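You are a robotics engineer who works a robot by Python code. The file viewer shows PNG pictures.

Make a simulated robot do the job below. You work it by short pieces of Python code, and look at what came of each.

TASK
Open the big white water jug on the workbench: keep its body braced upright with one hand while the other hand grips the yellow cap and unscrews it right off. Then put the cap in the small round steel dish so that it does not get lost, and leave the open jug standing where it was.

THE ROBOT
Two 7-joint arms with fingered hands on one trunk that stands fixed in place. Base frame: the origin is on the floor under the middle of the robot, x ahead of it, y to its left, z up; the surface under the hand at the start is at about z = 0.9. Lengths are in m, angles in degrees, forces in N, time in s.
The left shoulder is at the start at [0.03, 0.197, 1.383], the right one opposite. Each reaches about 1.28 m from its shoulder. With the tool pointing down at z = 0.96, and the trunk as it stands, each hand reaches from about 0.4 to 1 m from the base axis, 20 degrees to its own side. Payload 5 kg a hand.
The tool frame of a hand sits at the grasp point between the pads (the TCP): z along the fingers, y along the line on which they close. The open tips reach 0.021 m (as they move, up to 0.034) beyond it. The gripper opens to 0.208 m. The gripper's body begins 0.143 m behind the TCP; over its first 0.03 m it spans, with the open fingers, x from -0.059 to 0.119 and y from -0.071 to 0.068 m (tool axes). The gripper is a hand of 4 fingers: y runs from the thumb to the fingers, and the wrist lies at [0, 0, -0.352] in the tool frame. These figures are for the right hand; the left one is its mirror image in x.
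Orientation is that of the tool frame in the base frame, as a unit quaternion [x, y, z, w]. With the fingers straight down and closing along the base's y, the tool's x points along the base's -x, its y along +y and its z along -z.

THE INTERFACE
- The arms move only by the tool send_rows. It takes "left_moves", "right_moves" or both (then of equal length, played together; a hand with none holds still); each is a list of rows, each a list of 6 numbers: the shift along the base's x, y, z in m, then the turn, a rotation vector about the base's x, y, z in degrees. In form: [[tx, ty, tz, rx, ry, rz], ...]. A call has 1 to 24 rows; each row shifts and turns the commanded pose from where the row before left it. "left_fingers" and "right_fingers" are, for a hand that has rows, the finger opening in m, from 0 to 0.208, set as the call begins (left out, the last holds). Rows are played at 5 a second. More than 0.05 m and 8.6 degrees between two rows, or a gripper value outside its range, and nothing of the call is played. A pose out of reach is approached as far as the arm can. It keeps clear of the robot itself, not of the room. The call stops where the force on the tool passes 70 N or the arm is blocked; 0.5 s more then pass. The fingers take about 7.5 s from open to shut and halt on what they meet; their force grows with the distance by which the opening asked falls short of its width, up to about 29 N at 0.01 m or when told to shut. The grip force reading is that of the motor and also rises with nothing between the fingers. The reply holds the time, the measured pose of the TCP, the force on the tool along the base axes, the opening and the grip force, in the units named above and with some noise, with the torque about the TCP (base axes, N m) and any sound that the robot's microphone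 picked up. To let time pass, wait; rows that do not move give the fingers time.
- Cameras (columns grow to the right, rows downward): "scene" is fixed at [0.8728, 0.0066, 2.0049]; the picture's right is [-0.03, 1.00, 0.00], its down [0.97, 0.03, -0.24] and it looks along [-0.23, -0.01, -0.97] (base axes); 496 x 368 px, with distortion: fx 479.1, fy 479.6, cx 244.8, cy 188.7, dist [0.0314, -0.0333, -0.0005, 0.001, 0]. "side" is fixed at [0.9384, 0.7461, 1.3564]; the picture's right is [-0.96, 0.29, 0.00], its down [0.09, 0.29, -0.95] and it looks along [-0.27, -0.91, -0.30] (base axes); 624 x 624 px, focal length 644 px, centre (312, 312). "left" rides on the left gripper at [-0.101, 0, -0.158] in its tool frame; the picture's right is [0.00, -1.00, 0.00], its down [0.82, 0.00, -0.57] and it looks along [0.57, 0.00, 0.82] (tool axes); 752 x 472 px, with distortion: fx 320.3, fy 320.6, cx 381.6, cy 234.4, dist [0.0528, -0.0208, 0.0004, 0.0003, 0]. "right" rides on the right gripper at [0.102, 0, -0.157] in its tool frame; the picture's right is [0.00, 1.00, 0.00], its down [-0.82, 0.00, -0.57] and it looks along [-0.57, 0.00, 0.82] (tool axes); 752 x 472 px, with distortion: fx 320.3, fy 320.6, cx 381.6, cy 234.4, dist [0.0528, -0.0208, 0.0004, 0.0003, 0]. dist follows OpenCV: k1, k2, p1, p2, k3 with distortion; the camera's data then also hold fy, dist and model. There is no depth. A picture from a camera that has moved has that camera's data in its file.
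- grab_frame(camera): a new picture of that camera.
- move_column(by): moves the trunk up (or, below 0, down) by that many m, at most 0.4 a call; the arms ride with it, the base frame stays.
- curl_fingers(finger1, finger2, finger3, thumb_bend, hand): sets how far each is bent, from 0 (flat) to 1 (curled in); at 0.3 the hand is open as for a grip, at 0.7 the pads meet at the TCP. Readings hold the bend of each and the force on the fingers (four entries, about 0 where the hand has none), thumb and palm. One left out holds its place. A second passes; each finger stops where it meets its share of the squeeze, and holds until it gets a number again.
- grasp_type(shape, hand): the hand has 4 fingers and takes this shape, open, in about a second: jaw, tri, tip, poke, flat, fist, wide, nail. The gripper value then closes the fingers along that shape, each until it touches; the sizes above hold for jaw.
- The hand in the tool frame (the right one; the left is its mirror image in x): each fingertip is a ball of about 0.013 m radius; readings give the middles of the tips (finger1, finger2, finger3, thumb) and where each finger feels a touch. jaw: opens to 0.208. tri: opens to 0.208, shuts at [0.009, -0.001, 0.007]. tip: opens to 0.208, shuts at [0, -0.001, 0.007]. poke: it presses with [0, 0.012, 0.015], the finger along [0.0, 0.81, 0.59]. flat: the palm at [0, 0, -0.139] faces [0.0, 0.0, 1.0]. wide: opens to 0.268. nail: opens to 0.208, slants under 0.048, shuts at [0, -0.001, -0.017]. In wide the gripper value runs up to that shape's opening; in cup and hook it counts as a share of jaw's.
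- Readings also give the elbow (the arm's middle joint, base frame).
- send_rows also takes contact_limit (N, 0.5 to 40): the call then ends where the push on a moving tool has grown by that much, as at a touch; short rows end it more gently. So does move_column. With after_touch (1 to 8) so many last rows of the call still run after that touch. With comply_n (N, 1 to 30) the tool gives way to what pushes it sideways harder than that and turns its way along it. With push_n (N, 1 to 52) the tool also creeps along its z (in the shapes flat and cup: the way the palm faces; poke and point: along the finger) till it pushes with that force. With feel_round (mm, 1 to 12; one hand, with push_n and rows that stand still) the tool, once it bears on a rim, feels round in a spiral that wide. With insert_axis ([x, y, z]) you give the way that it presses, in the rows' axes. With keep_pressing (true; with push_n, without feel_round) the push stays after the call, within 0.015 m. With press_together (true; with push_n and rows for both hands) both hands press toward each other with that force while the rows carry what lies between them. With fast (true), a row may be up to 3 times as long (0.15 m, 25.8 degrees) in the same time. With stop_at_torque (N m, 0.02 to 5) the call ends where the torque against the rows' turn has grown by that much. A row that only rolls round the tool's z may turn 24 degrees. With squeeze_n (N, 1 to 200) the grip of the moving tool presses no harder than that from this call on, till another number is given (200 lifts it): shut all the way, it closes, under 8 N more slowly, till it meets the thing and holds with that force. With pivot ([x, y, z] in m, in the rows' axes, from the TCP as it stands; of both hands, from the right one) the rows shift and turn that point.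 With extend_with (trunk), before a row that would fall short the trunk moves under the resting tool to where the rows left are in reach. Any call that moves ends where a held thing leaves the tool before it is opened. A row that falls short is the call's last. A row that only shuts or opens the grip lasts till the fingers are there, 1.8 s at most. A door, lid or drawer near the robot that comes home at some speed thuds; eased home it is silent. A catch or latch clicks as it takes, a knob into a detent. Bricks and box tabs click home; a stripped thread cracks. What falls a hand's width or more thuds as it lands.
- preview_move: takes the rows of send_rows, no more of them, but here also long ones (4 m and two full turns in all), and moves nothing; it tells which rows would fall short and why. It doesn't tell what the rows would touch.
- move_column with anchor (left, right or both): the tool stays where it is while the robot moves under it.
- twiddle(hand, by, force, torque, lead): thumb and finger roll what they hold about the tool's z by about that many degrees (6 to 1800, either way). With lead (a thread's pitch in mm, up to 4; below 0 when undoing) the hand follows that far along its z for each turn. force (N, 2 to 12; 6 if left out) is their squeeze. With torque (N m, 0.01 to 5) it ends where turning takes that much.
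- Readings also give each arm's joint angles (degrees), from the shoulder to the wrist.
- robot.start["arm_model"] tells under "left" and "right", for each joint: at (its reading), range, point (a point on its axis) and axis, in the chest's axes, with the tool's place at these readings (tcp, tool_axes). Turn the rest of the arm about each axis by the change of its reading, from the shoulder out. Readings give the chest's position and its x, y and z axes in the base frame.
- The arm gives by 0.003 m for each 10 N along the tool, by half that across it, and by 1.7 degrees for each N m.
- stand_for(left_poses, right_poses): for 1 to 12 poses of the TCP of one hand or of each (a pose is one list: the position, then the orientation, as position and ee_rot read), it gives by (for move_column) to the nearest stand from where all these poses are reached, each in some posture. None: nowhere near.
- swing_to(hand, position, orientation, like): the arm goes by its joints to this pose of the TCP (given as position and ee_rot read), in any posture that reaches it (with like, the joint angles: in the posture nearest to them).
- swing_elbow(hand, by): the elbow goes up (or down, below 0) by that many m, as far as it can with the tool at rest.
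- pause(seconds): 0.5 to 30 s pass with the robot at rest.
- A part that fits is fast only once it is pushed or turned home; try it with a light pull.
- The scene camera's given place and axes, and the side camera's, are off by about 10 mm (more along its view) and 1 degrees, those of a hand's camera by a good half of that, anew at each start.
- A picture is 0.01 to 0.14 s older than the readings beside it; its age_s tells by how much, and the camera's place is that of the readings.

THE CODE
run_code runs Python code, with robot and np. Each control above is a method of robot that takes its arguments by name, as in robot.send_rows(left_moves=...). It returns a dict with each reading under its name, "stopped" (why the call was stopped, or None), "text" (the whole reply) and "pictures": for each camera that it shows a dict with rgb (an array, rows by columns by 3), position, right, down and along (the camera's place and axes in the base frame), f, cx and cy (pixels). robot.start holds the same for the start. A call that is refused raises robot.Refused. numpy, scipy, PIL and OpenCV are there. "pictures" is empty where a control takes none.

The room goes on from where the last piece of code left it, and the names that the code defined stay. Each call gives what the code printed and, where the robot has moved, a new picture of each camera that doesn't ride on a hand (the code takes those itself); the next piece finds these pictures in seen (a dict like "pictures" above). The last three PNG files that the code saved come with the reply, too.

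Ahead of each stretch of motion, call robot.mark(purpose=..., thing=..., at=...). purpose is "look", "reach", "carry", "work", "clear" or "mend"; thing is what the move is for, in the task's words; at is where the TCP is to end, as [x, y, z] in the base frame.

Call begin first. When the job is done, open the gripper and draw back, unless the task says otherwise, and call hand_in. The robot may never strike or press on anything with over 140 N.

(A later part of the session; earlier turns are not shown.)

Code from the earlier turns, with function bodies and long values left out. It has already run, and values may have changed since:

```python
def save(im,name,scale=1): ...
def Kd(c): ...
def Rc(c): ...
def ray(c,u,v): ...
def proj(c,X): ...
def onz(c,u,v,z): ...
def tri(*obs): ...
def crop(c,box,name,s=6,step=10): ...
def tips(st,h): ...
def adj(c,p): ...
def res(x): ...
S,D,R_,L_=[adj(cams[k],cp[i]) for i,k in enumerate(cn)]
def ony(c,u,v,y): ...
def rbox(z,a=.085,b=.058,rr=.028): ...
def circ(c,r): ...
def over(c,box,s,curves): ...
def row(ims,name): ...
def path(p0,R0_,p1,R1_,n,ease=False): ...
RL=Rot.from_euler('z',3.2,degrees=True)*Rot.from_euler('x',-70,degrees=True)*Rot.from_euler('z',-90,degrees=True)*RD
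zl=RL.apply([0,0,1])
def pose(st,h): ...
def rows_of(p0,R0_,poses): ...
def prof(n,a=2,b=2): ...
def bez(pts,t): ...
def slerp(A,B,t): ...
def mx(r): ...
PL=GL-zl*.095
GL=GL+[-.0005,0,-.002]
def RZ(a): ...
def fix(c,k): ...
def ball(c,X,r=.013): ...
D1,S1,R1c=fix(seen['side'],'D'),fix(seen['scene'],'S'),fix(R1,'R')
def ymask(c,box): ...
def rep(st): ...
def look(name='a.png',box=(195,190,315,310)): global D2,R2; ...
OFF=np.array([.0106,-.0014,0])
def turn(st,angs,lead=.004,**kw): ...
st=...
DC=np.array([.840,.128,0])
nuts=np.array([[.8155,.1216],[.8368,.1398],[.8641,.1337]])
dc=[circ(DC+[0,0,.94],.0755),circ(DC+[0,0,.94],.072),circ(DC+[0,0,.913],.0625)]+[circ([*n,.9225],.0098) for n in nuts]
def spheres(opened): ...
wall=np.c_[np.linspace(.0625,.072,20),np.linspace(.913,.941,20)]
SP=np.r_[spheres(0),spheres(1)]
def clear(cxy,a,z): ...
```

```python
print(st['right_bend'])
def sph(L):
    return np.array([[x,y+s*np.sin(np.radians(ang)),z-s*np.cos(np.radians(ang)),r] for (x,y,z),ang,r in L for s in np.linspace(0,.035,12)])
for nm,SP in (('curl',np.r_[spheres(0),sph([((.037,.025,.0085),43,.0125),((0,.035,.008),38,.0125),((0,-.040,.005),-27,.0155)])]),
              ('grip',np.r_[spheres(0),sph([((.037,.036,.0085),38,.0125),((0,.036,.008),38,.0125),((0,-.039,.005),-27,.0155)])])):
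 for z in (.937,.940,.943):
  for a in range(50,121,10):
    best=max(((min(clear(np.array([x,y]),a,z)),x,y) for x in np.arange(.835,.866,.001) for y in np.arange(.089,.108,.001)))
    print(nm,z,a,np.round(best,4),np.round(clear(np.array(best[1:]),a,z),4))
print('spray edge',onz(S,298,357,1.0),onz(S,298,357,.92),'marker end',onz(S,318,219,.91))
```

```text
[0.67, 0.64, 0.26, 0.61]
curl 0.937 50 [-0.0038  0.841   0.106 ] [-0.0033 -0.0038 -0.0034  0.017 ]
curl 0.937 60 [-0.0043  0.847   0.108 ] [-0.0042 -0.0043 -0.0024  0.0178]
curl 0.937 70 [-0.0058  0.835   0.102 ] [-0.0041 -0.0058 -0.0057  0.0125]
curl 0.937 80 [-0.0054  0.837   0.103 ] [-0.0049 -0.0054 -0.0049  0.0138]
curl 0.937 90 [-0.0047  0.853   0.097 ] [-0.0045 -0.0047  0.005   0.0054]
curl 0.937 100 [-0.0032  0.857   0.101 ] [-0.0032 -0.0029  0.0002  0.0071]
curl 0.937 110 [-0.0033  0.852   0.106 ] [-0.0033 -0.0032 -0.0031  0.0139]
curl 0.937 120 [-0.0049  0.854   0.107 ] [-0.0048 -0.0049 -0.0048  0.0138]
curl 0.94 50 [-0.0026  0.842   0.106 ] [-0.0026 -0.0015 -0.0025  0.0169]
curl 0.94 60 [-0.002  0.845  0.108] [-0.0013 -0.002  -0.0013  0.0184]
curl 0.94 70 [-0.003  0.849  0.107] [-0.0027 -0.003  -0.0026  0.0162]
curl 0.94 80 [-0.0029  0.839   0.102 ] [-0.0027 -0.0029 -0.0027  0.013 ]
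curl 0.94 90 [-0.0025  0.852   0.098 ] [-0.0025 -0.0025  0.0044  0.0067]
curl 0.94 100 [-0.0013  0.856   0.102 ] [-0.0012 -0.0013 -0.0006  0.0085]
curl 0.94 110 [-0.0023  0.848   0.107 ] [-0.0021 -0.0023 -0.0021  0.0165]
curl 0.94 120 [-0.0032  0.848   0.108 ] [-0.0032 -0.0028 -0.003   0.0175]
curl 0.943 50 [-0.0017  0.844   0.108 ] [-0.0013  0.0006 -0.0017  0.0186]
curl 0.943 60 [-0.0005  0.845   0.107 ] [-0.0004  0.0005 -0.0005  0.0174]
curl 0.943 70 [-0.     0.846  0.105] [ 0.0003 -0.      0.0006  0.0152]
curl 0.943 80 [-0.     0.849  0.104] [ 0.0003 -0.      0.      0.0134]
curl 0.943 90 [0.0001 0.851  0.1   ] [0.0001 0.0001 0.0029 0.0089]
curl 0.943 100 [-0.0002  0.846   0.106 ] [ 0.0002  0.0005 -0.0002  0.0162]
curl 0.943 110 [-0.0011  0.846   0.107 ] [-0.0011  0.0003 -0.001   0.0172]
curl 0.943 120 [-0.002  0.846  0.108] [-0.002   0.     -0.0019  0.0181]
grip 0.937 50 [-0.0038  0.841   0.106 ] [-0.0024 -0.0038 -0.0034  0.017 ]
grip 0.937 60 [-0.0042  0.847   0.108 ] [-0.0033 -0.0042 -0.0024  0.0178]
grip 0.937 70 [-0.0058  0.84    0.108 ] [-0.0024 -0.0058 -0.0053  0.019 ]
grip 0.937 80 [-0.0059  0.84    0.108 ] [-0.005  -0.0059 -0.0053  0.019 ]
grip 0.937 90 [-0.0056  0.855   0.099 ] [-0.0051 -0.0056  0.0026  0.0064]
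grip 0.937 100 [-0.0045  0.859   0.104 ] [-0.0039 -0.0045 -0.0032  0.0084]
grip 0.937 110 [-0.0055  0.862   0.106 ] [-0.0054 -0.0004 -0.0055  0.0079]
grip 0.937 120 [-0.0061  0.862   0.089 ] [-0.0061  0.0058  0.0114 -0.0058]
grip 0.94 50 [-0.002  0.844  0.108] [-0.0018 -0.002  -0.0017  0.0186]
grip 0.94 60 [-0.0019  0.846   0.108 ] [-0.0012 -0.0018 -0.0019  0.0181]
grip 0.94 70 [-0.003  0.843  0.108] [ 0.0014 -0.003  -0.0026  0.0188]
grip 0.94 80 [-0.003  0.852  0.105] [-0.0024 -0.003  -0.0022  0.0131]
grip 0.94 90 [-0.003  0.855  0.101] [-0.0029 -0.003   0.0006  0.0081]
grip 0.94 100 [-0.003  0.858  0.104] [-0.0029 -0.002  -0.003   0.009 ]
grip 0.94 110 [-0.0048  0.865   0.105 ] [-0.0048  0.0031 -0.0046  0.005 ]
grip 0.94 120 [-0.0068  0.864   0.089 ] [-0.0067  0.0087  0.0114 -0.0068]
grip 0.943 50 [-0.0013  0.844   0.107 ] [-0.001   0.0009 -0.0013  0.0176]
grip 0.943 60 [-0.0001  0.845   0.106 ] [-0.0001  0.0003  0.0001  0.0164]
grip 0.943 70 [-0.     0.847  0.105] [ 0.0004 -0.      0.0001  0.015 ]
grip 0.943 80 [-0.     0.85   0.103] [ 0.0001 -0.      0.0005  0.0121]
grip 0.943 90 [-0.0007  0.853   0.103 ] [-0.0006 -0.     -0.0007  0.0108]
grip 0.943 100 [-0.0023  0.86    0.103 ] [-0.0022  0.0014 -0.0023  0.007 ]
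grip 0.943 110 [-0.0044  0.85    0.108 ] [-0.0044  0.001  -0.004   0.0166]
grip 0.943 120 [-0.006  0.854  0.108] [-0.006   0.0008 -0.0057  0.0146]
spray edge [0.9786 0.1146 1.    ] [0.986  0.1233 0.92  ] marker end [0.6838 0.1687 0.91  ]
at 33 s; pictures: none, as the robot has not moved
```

```python
EL=np.array([.60,.39,1.25]); QE=RZ(-50)
ps=[(GL+(PL-GL)*t,RL) for t in (.08,.22,.42,.68,1)]+[(bez([PL,PL-zl*.2,EL],t),slerp(RL,QE,t)) for t in prof(16,0,3)]
rl=rows_of(GL,RL,ps); print(mx(rl)); pv=robot.preview_move(left_moves=rl); print(pv['text'])
if 'every row' in pv['text']:
    robot.mark(purpose='clear',thing='white water jug',at=EL.tolist())
    st=robot.send_rows(left_moves=[[0]*6],left_fingers=.2); print(st['left_width'],st['left_finger forces'],st['stopped'])
    if st['left_width']>.185:
        st=robot.send_rows(left_moves=rl,left_fingers=.208)
    rep(st)
```

```text
(np.float64(0.0432152443699393), np.float64(5.377705720934478))
every row is in reach
left fingertips at the last pose, as now bent (base frame): [[0.692, 0.42, 1.244], [0.669, 0.449, 1.244], [0.645, 0.477, 1.244], [0.522, 0.325, 1.247]]
0.2 [0.1, 0.0, 0.0, 0.0, 0.1, 0.0] None
t 40.2 stopped None
right {'position': [0.7387, -0.1423, 1.2115], 'ee_rot': [0.809, -0.588, 0.0, -0.001], 'ft_force': [0.4, 0.6, -0.2], 'moment': [0.01, 0.01, 0.01], 'width': 0.0354, 'finger_force': 20.4, 'finger forces': [10.5, 10.0, 0.0, 0.1, 20.1, 0.1], 'fingertips': [[0.0372, 0.0201, 0.0087], [-0.0003, 0.0305, 0.0071], [-0.0366, 0.1242, 0.0056], [0.0004, -0.0354, 0.0048]], 'touch': [[0.0302, 0.0127, 0.0079], [0.0042, 0.0201, 0.0084], None, [0.0038, -0.0237, 0.0037]], 'joint angles': [13.9, 40.9, 35.4, 86.8, -44.7, 70.9, -162.4]}
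left {'position': [0.5994, 0.3881, 1.2512], 'ee_rot': [0.42, 0.907, 0.001, -0.001], 'ft_force': [0.0, 0.8, -0.4], 'moment': [0.01, -0.01, -0.01], 'width': 0.2071, 'finger_force': 0.2, 'finger forces': [0.0, 0.1, 0.0, 0.0, 0.0, 0.0]}
left joints allow a turn about the tool's z of: [250.0, -140.0]
at 40 s; pictures: scene, side
```

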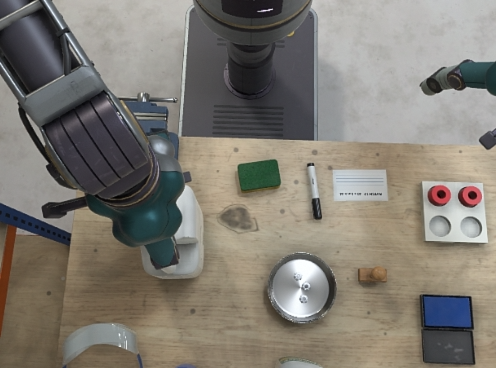

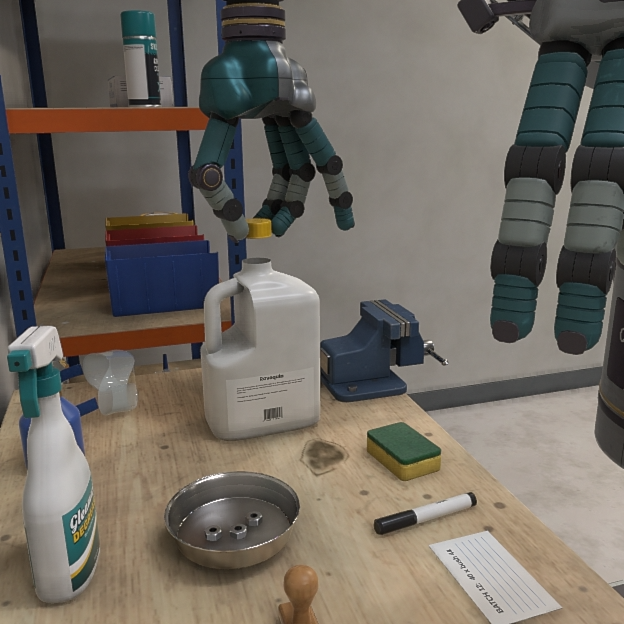

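```python
p0,Q0=pose(st,'right'); A3=90
T=np.array([.851,.099,.972])-RZ(A3).apply(OFF)
ps=[(bez([p0,[.79,.02,1.235],T+[0,0,.21],T],t),slerp(Q0,RZ(A3),min(1,t*1.5))) for t in prof(18,2,4)]
rr=rows_of(p0,Q0,ps); print(mx(rr),T); pv=robot.preview_move(right_moves=rr+[[0,0,-.035,0,0,0]]); print(pv['text'])
if 'every row' in pv['text']:
    robot.mark(purpose='carry',thing='yellow cap (into the steel dish)',at=[float(T[0]),float(T[1]),.942])
    st=robot.send_rows(right_moves=rr); rep(st)
R3=fix(robot.grab_frame(camera='right')['pictures']['right'],'R'); D3=fix(robot.grab_frame(camera='side')['pictures']['side'],'D')
row([over(D3,(130,400,330,580),4,dc),over(R3,(220,80,560,360),3,dc)],'a.png')
```

```text
(np.float64(0.03271981633960942), np.float64(1.797931129215944)) [0.8496 0.1096 0.972 ]
every row is in reach
right fingertips at the last pose, as now bent (base frame): [[0.829, 0.072, 0.929], [0.819, 0.109, 0.929], [0.725, 0.147, 0.932], [0.884, 0.109, 0.932]]
t 44.3 stopped None
right {'position': [0.8498, 0.1101, 0.9713], 'ee_rot': [-0.706, 0.708, -0.001, -0.004], 'ft_force': [1.0, 0.2, 0.6], 'moment': [0.0, 0.01, -0.02], 'width': 0.0349, 'finger_force': 20.6, 'finger forces': [9.5, 9.7, 0.0, 0.1, 18.3, 0.0], 'fingertips': [[0.0372, 0.0187, 0.0084], [-0.0003, 0.0305, 0.0071], [-0.037, 0.1217, 0.0075], [0.0002, -0.0361, 0.0044]], 'touch': [[0.0306, 0.0118, 0.0077], [0.0033, 0.02, 0.0083], None, [0.0038, -0.024, 0.0042]], 'joint angles': [-7.7, 78.9, 26.8, 49.6, -50.1, 69.1, -139.8], "joints allow a turn about the tool's z of": [340.0, -30.0]}
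left {'position': [0.5991, 0.3883, 1.251], 'ee_rot': [0.42, 0.907, 0.0, -0.001], 'ft_force': [0.5, 0.3, -0.8], 'moment': [-0.03, 0.03, 0.0], 'width': 0.2071, 'finger_force': 0.0, 'finger forces': [0.0, 0.0, 0.1, 0.1, 0.0, 0.1]}
right joints allow a turn about the tool's z of: [340.0, -30.0]
at 44 s; pictures: scene, side, a.png
```

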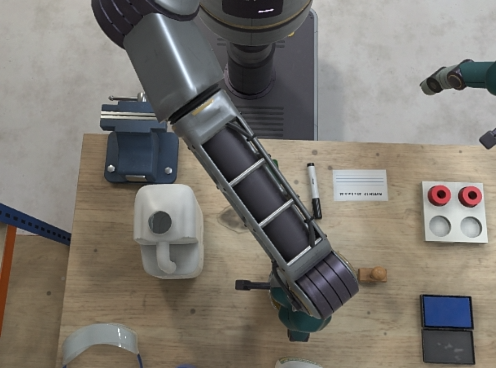

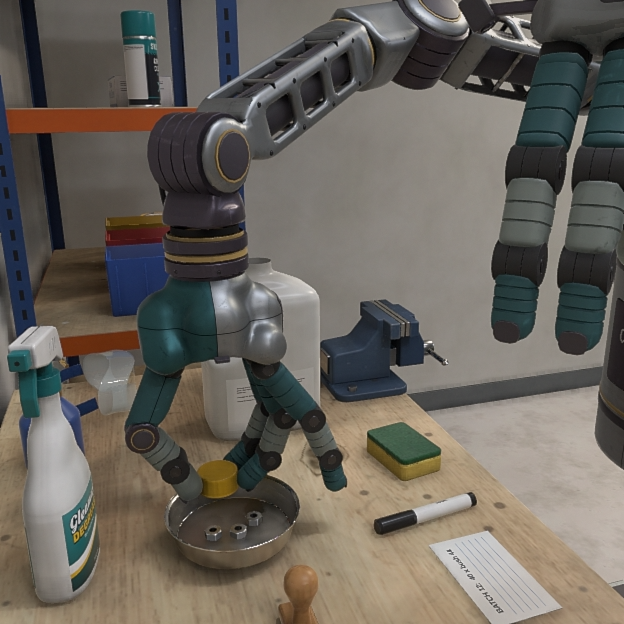

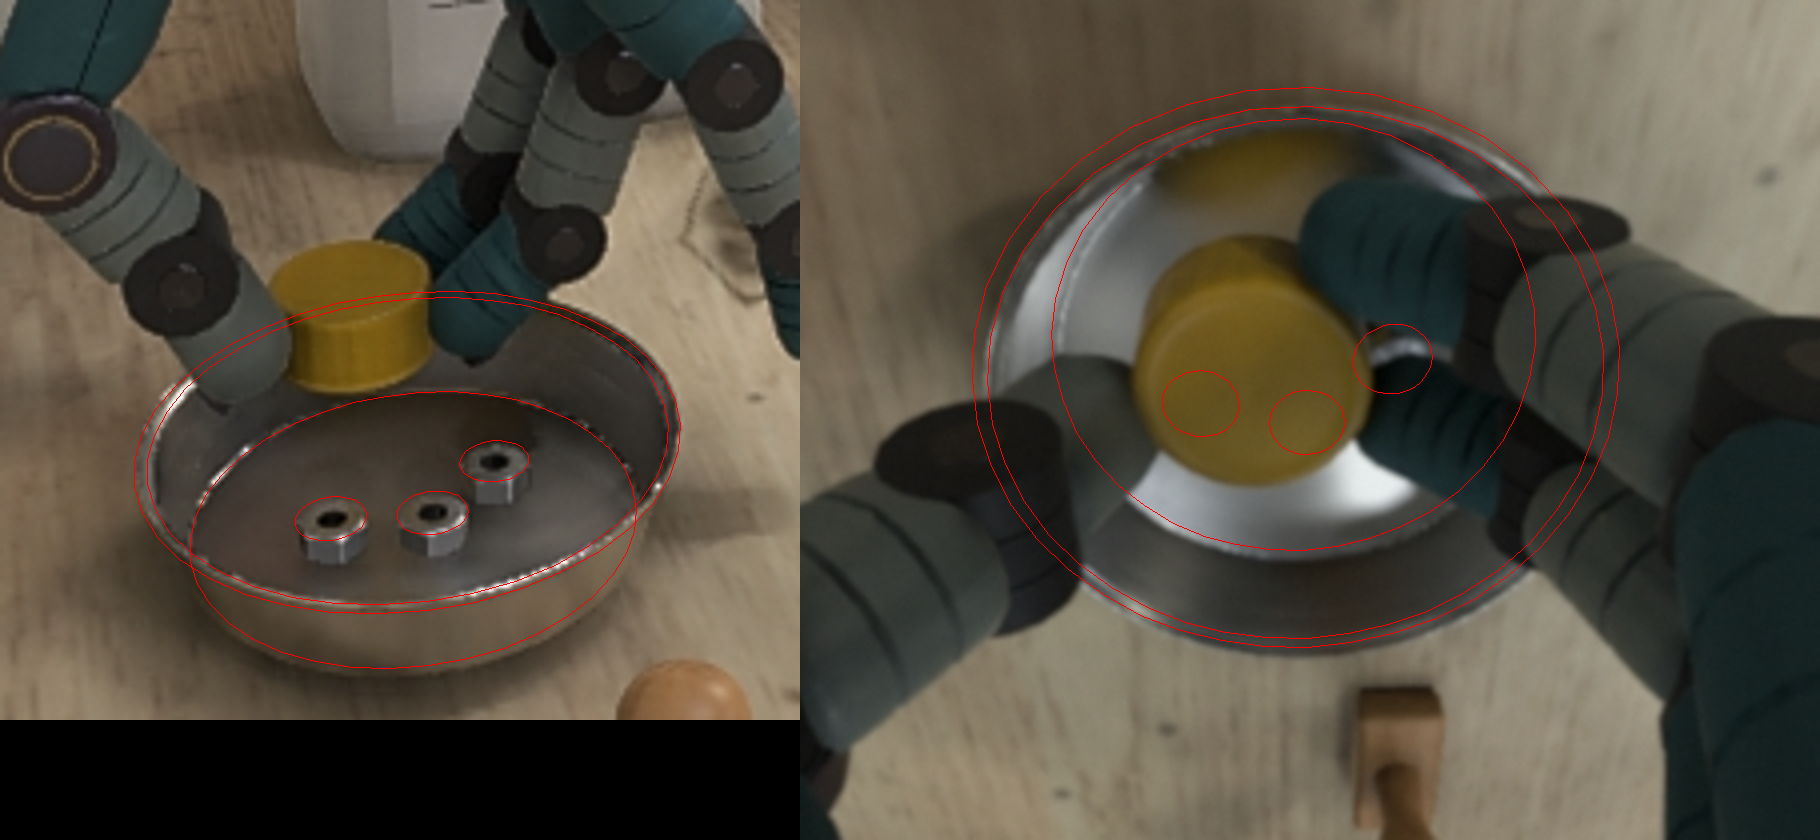

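```python
d=np.array([-.001,0,-.0285]); tt=np.diff(np.r_[0,prof(8,0,3)])
st=robot.send_rows(right_moves=[[*map(float,d*t),0,0,0] for t in tt],contact_limit=2.5,squeeze_n=6); rep(st); print(st['right_bend'])
R3=fix(robot.grab_frame(camera='right')['pictures']['right'],'R'); D3=fix(robot.grab_frame(camera='side')['pictures']['side'],'D')
row([over(D3,(130,420,330,580),4.5,[]),over(R3,(220,80,560,360),3,[])],'a.png')
```

```text
t 46.6 stopped stopped in row 8 (right hand): the force on the tool changed by as much as was asked; the commanded pose now lies on the row's line, as far along as the tool got
right {'position': [0.8465, 0.111, 0.9447], 'ee_rot': [-0.707, 0.708, 0.0, -0.003], 'ft_force': [0.7, 1.6, 0.8], 'moment': [-0.03, 0.06, -0.03], 'width': 0.0349, 'finger_force': 5.9, 'finger forces': [5.2, 3.1, 0.0, 0.1, 5.2, 0.1], 'fingertips': [[0.0368, 0.0199, 0.0085], [-0.0003, 0.0305, 0.0071], [-0.0373, 0.1272, 0.0052], [-0.0003, -0.0371, 0.0059]], 'touch': [[0.0349, 0.0199, 0.0067], [0.0021, 0.0199, 0.0098], None, [0.0036, -0.0255, 0.0038]], 'joint angles': [-7.5, 80.9, 26.1, 48.9, -50.3, 67.6, -139.8], "joints allow a turn about the tool's z of": [340.0, -30.0]}
left {'position': [0.5992, 0.3881, 1.251], 'ee_rot': [0.42, 0.907, 0.0, -0.001], 'ft_force': [-0.4, 0.6, 0.9], 'moment': [0.01, 0.0, 0.01], 'width': 0.2071, 'finger_force': 0.2, 'finger forces': [0.0, 0.0, 0.1, 0.0, 0.0, 0.1]}
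right joints allow a turn about the tool's z of: [340.0, -30.0]
stopped in row 8 (right hand): the force on the tool changed by as much as was asked; the commanded pose now lies on the row's line, as far along as the tool got
[0.67, 0.63, 0.24, 0.61]
at 47 s; pictures: scene, side, a.png
```

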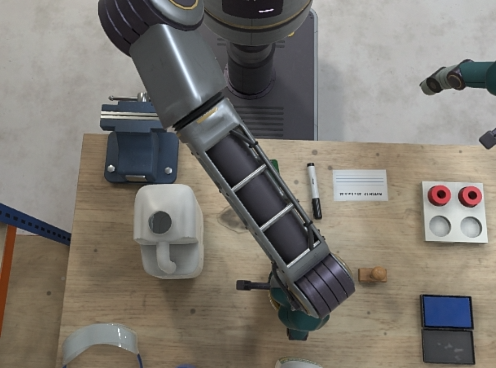

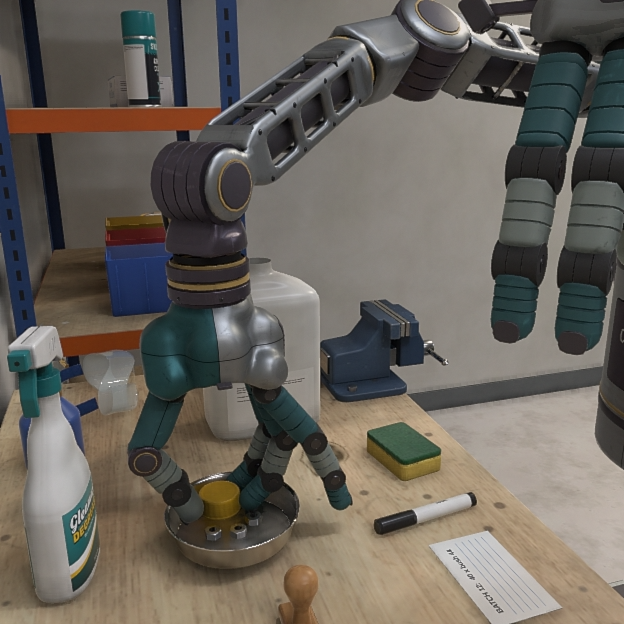

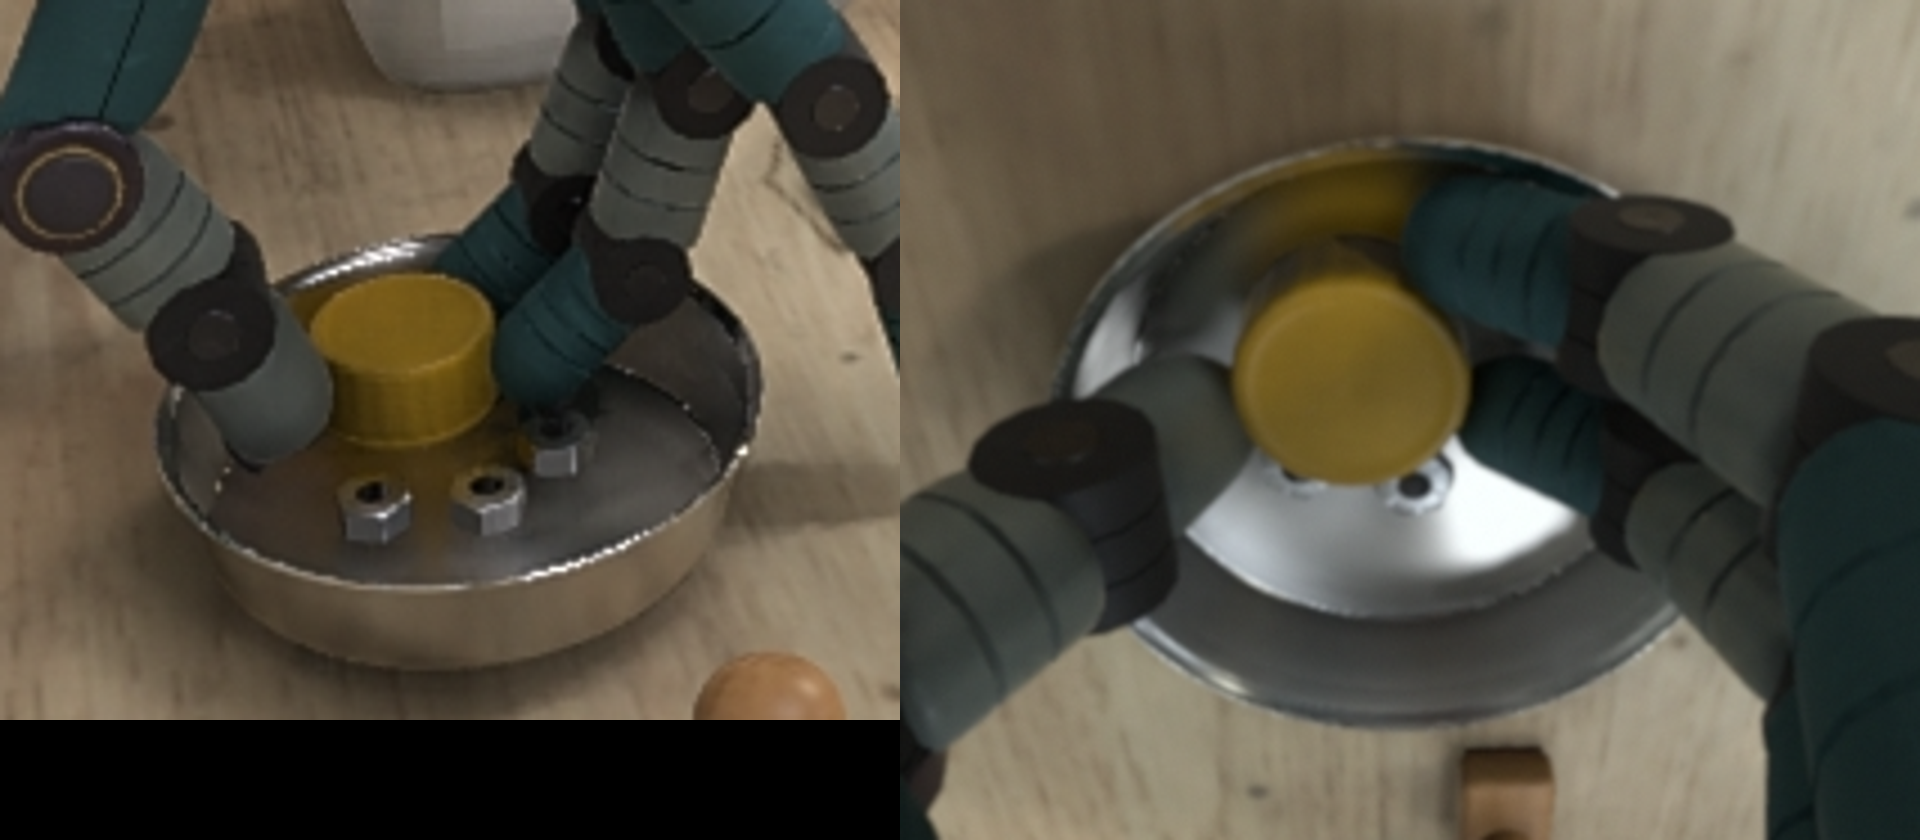

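```python
robot.mark(purpose='clear',thing='yellow cap',at=[.70,.05,1.25])
st=robot.curl_fingers(hand='right',finger1=.665,finger2=.61,thumb_bend=.585); rep(st); print(st['right_bend'])
R3=fix(robot.grab_frame(camera='right')['pictures']['right'],'R'); D3=fix(robot.grab_frame(camera='side')['pictures']['side'],'D')
row([over(D3,(130,420,330,580),4.5,[]),over(R3,(220,80,560,360),3,[])],'a.png')
```

```text
t 47.8 stopped None
right {'position': [0.846, 0.1119, 0.9448], 'ee_rot': [0.707, -0.707, 0.0, 0.003], 'ft_force': [-2.2, 1.2, 1.3], 'mean force': [0.18, 1.53, 0.6], 'moment': [0.0, 0.03, -0.01], 'width': 0.0616, 'finger_force': 3.3, 'finger forces': [2.3, 0.0, 0.0, 0.0, 4.1, 0.1], 'fingertips': [[0.0372, 0.0218, 0.0081], [-0.0004, 0.0357, 0.008], [-0.0366, 0.1244, 0.0059], [-0.0004, -0.0448, 0.005]], 'touch': [[0.0472, 0.0381, 0.0038], None, None, [0.0047, -0.0602, 0.0061]], 'joint angles': [-7.4, 80.6, 26.1, 49.4, -50.3, 67.4, -139.7]}
left {'position': [0.5988, 0.3876, 1.2524], 'ee_rot': [0.42, 0.907, 0.001, -0.001], 'ft_force': [0.5, 0.2, 0.0], 'mean force': [0.07, 0.14, -0.03], 'moment': [0.0, 0.01, -0.03], 'width': 0.2071, 'finger_force': 0.0, 'finger forces': [0.0, 0.0, 0.1, 0.1, 0.1, 0.0]}
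[0.66, 0.61, 0.25, 0.58]
at 48 s; pictures: scene, side, a.png
```

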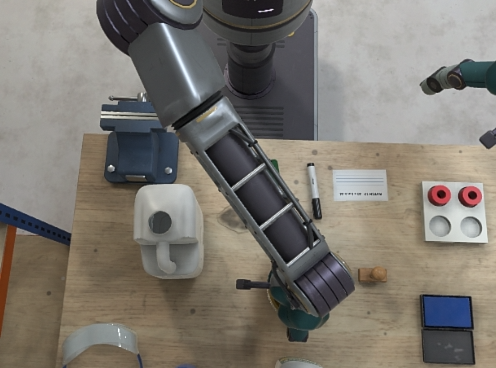

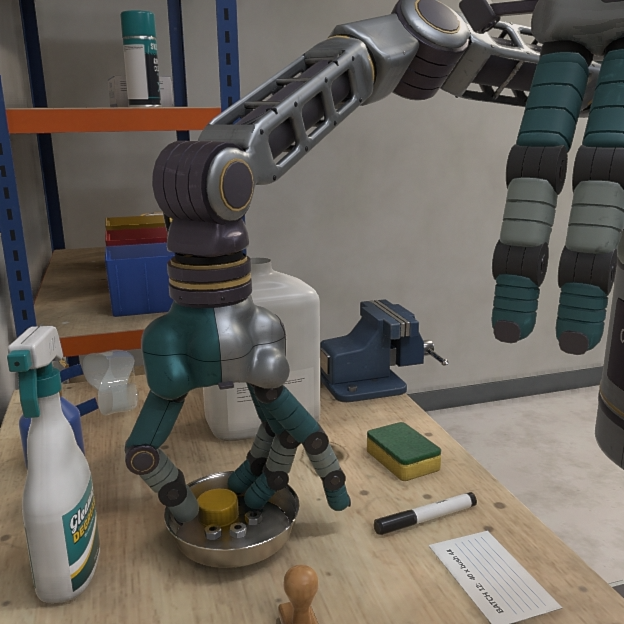

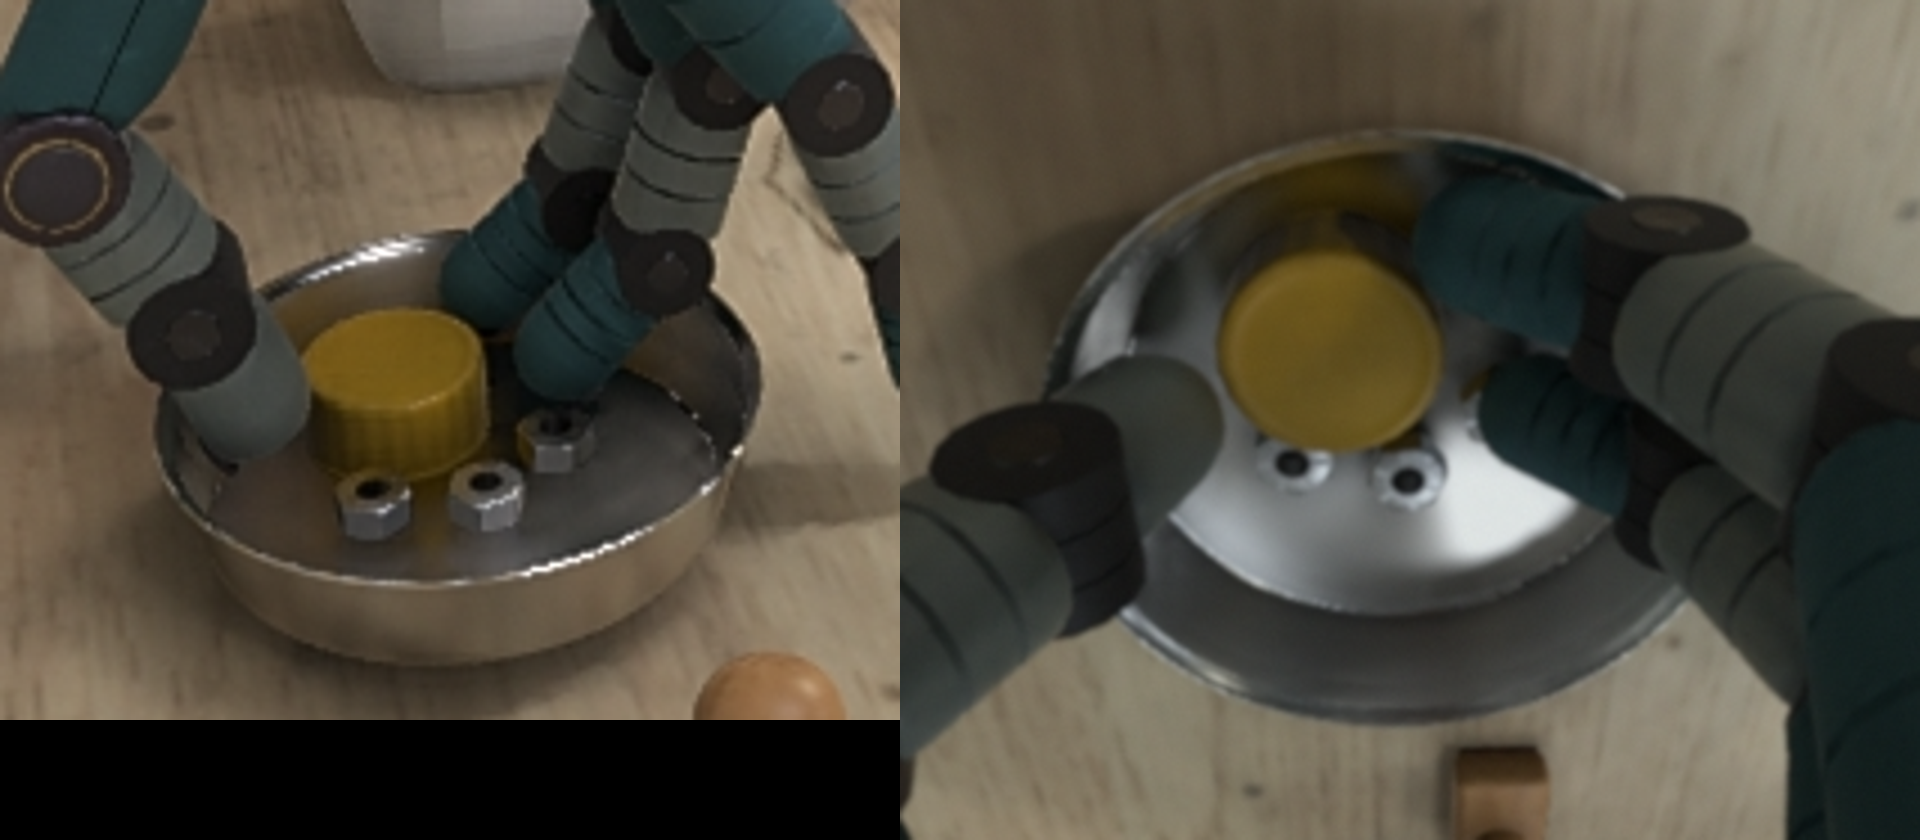

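```python
st=robot.send_rows(right_moves=[[0,0,z,0,0,0] for z in (.004,.008,.014,.02,.02)])
print(st['stopped'],st['right_finger forces'],st['right_ft_force'])
if st['stopped'] is None and max(st['right_finger forces'])<.6:
    p0,Q0=pose(st,'right'); E=np.array([.68,.05,1.25])
    ps=[(bez([p0,p0+[-.08,0,.15],E],t),slerp(Q0,RZ(70),t)) for t in prof(12,1,3)]
    st=robot.send_rows(right_moves=rows_of(p0,Q0,ps),right_fingers=.13)
rep(st)
S4=fix(robot.grab_frame(camera='scene')['pictures']['scene'],'S'); D4=fix(robot.grab_frame(camera='side')['pictures']['side'],'D')
row([over(S4,(110,160,360,340),4,[rbox(.91),dc[0]]),over(D4,(140,230,360,590),2.5,[rbox(.91),dc[0]])],'a.png')
```

```text
stopped in row 3 (right hand): the held thing left the tool; the commanded pose is now the measured one [0.0, 0.0, 0.0, 0.0, 0.0, 0.0] [-0.3, 0.0, 1.2]
t 48.7 stopped stopped in row 3 (right hand): the held thing left the tool; the commanded pose is now the measured one
right {'position': [0.8478, 0.1099, 0.9685], 'ee_rot': [-0.707, 0.707, 0.001, -0.001], 'ft_force': [-0.3, 0.0, 1.2], 'moment': [0.04, 0.03, -0.02], 'width': 0.0624, 'finger_force': 0.1, 'finger forces': [0.0, 0.0, 0.0, 0.0, 0.0, 0.0], 'fingertips': [[0.0374, 0.023, 0.0094], [-0.0004, 0.0357, 0.008], [-0.0366, 0.1244, 0.0059], [0.0003, -0.0455, 0.0057]], 'joint angles': [-7.7, 78.8, 26.3, 50.1, -49.8, 68.4, -139.7], "joints allow a turn about the tool's z of": [340.0, -30.0]}
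left {'position': [0.5987, 0.3876, 1.2525], 'ee_rot': [0.42, 0.907, 0.0, -0.001], 'ft_force': [-0.7, 0.0, -0.7], 'moment': [0.01, -0.03, 0.01], 'width': 0.2071, 'finger_force': 0.0, 'finger forces': [0.0, 0.0, 0.0, 0.0, 0.0, 0.0]}
right joints allow a turn about the tool's z of: [340.0, -30.0]
stopped in row 3 (right hand): the held thing left the tool; the commanded pose is now the measured one
at 49 s; pictures: scene, side, a.png
```

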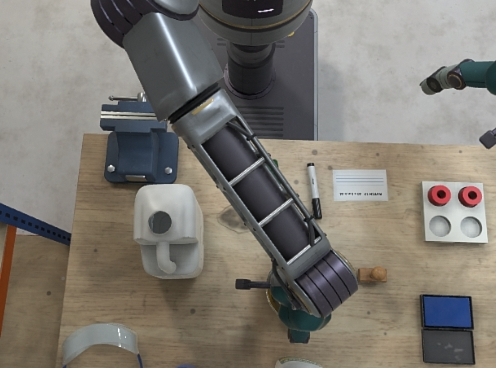

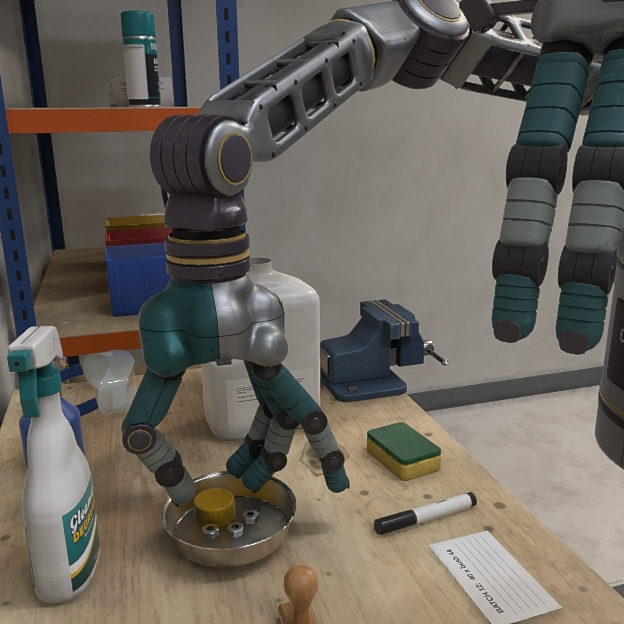

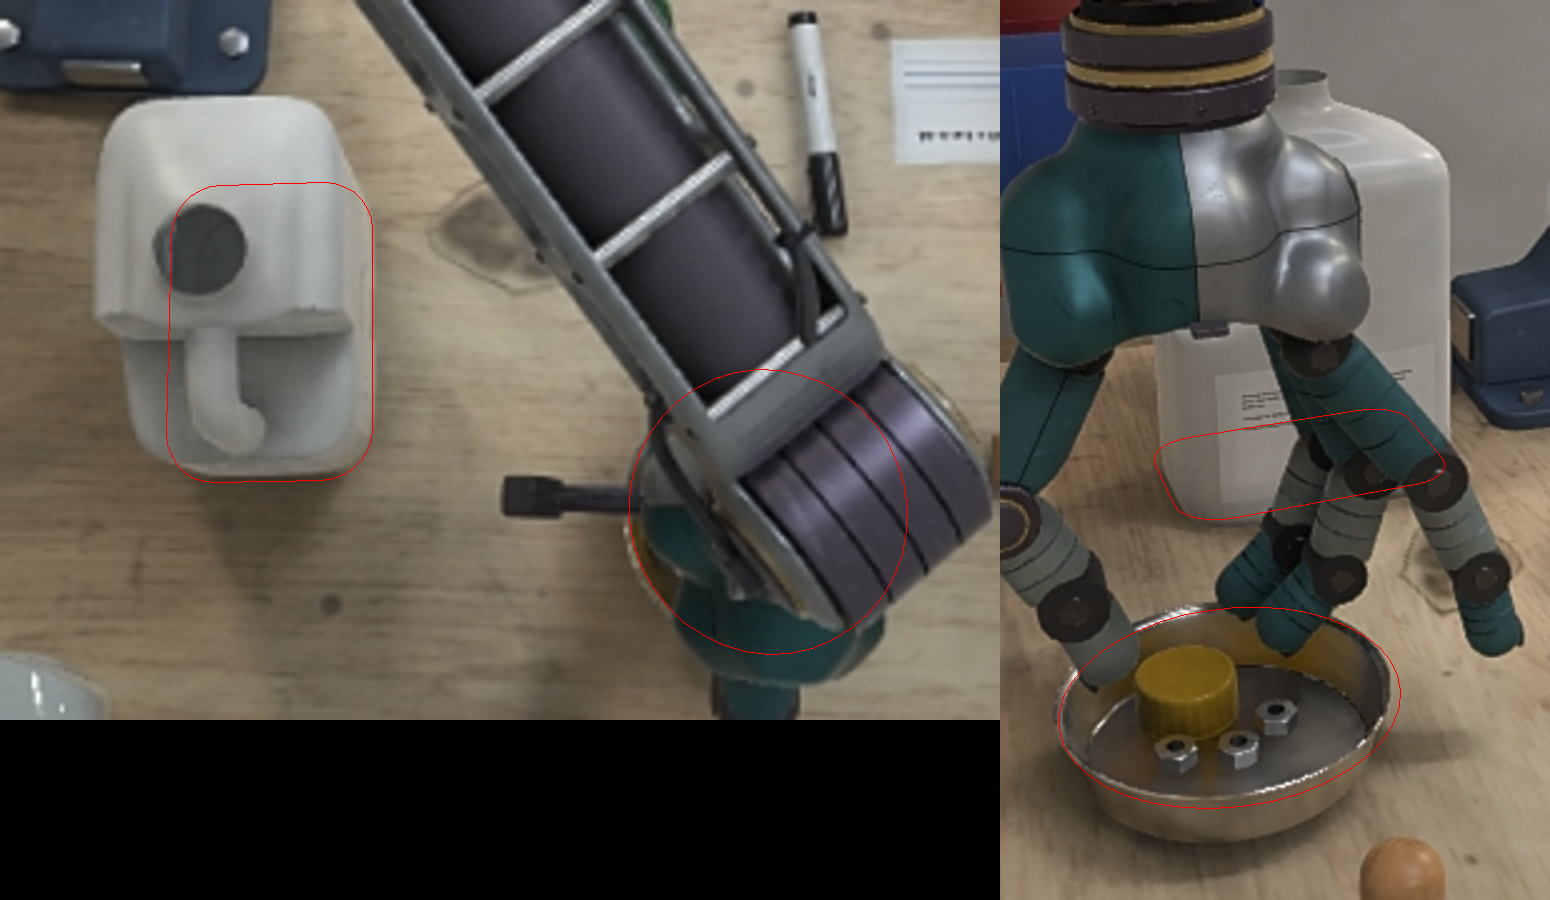

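```python
p0,Q0=pose(st,'right'); E=np.array([.63,.02,1.27])
robot.mark(purpose='clear',thing='yellow cap',at=E.tolist())
ps=[(bez([p0,p0+[-.02,0,.2],E],t),slerp(Q0,RZ(70),t)) for t in prof(16,2,3)]
st=robot.send_rows(right_moves=rows_of(p0,Q0,ps),right_fingers=.15)
rep(st)
S4=fix(robot.grab_frame(camera='scene')['pictures']['scene'],'S'); D4=fix(robot.grab_frame(camera='side')['pictures']['side'],'D')
row([over(S4,(110,160,360,340),4,[rbox(.91),dc[0]]),over(D4,(140,230,360,590),2.5,[rbox(.91),dc[0]])],'a.png')
```

```text
t 52.4 stopped None
right {'position': [0.6292, 0.0196, 1.268], 'ee_rot': [-0.575, 0.818, 0.0, 0.001], 'ft_force': [0.8, 1.0, -0.4], 'moment': [0.0, 0.06, 0.0], 'width': 0.146, 'finger_force': 0.0, 'finger forces': [0.0, 0.0, 0.0, 0.0, 0.0, 0.0], 'fingertips': [[0.0362, 0.088, 0.0089], [0.0002, 0.0869, 0.0089], [-0.0371, 0.165, -0.0201], [0.0006, -0.0903, 0.0058]], 'joint angles': [-3.0, 34.2, 31.4, 96.9, -36.9, 69.1, -110.5], "joints allow a turn about the tool's z of": [360.0, -70.0]}
left {'position': [0.5992, 0.3875, 1.2521], 'ee_rot': [0.42, 0.907, 0.0, -0.001], 'ft_force': [-0.4, -0.1, 0.1], 'moment': [0.01, -0.03, 0.03], 'width': 0.2071, 'finger_force': 0.0, 'finger forces': [0.0, 0.0, 0.0, 0.0, 0.0, 0.0]}
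right joints allow a turn about the tool's z of: [360.0, -70.0]
at 52 s; pictures: scene, side, a.png
```

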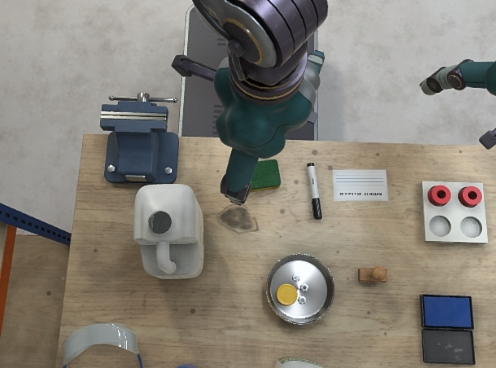

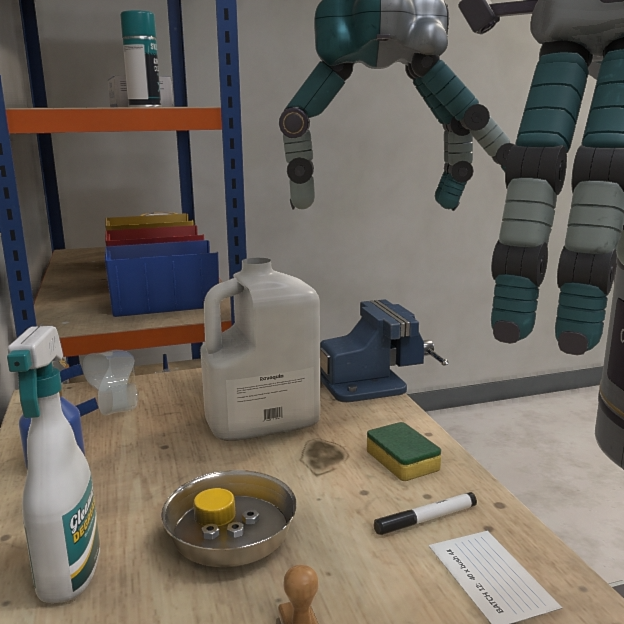

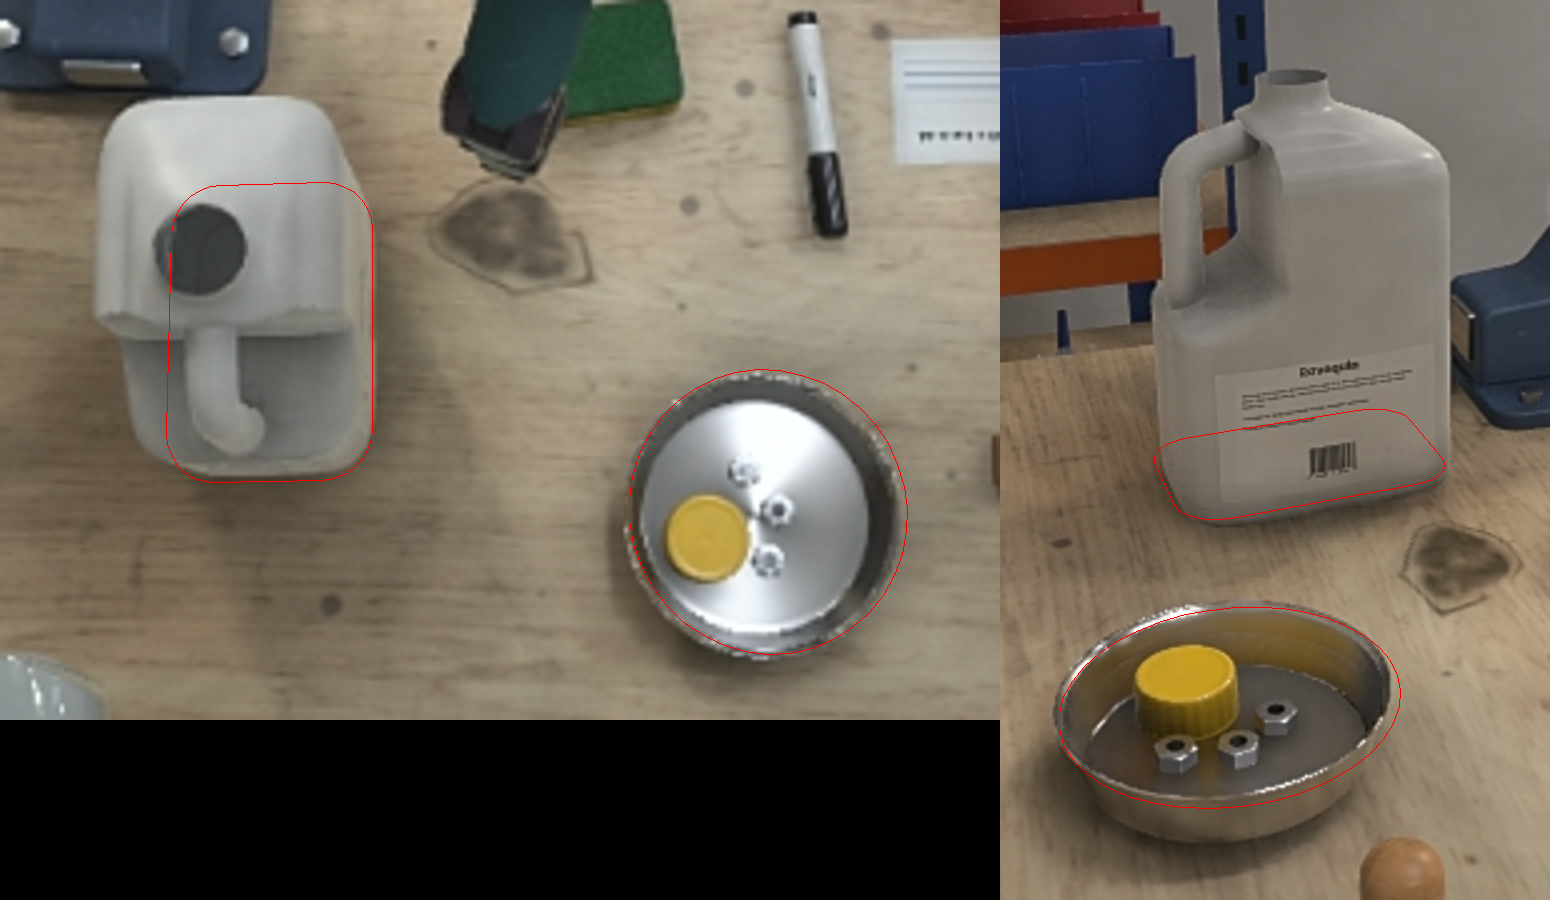

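Request:
hand_in()

```text
Handed in.
```

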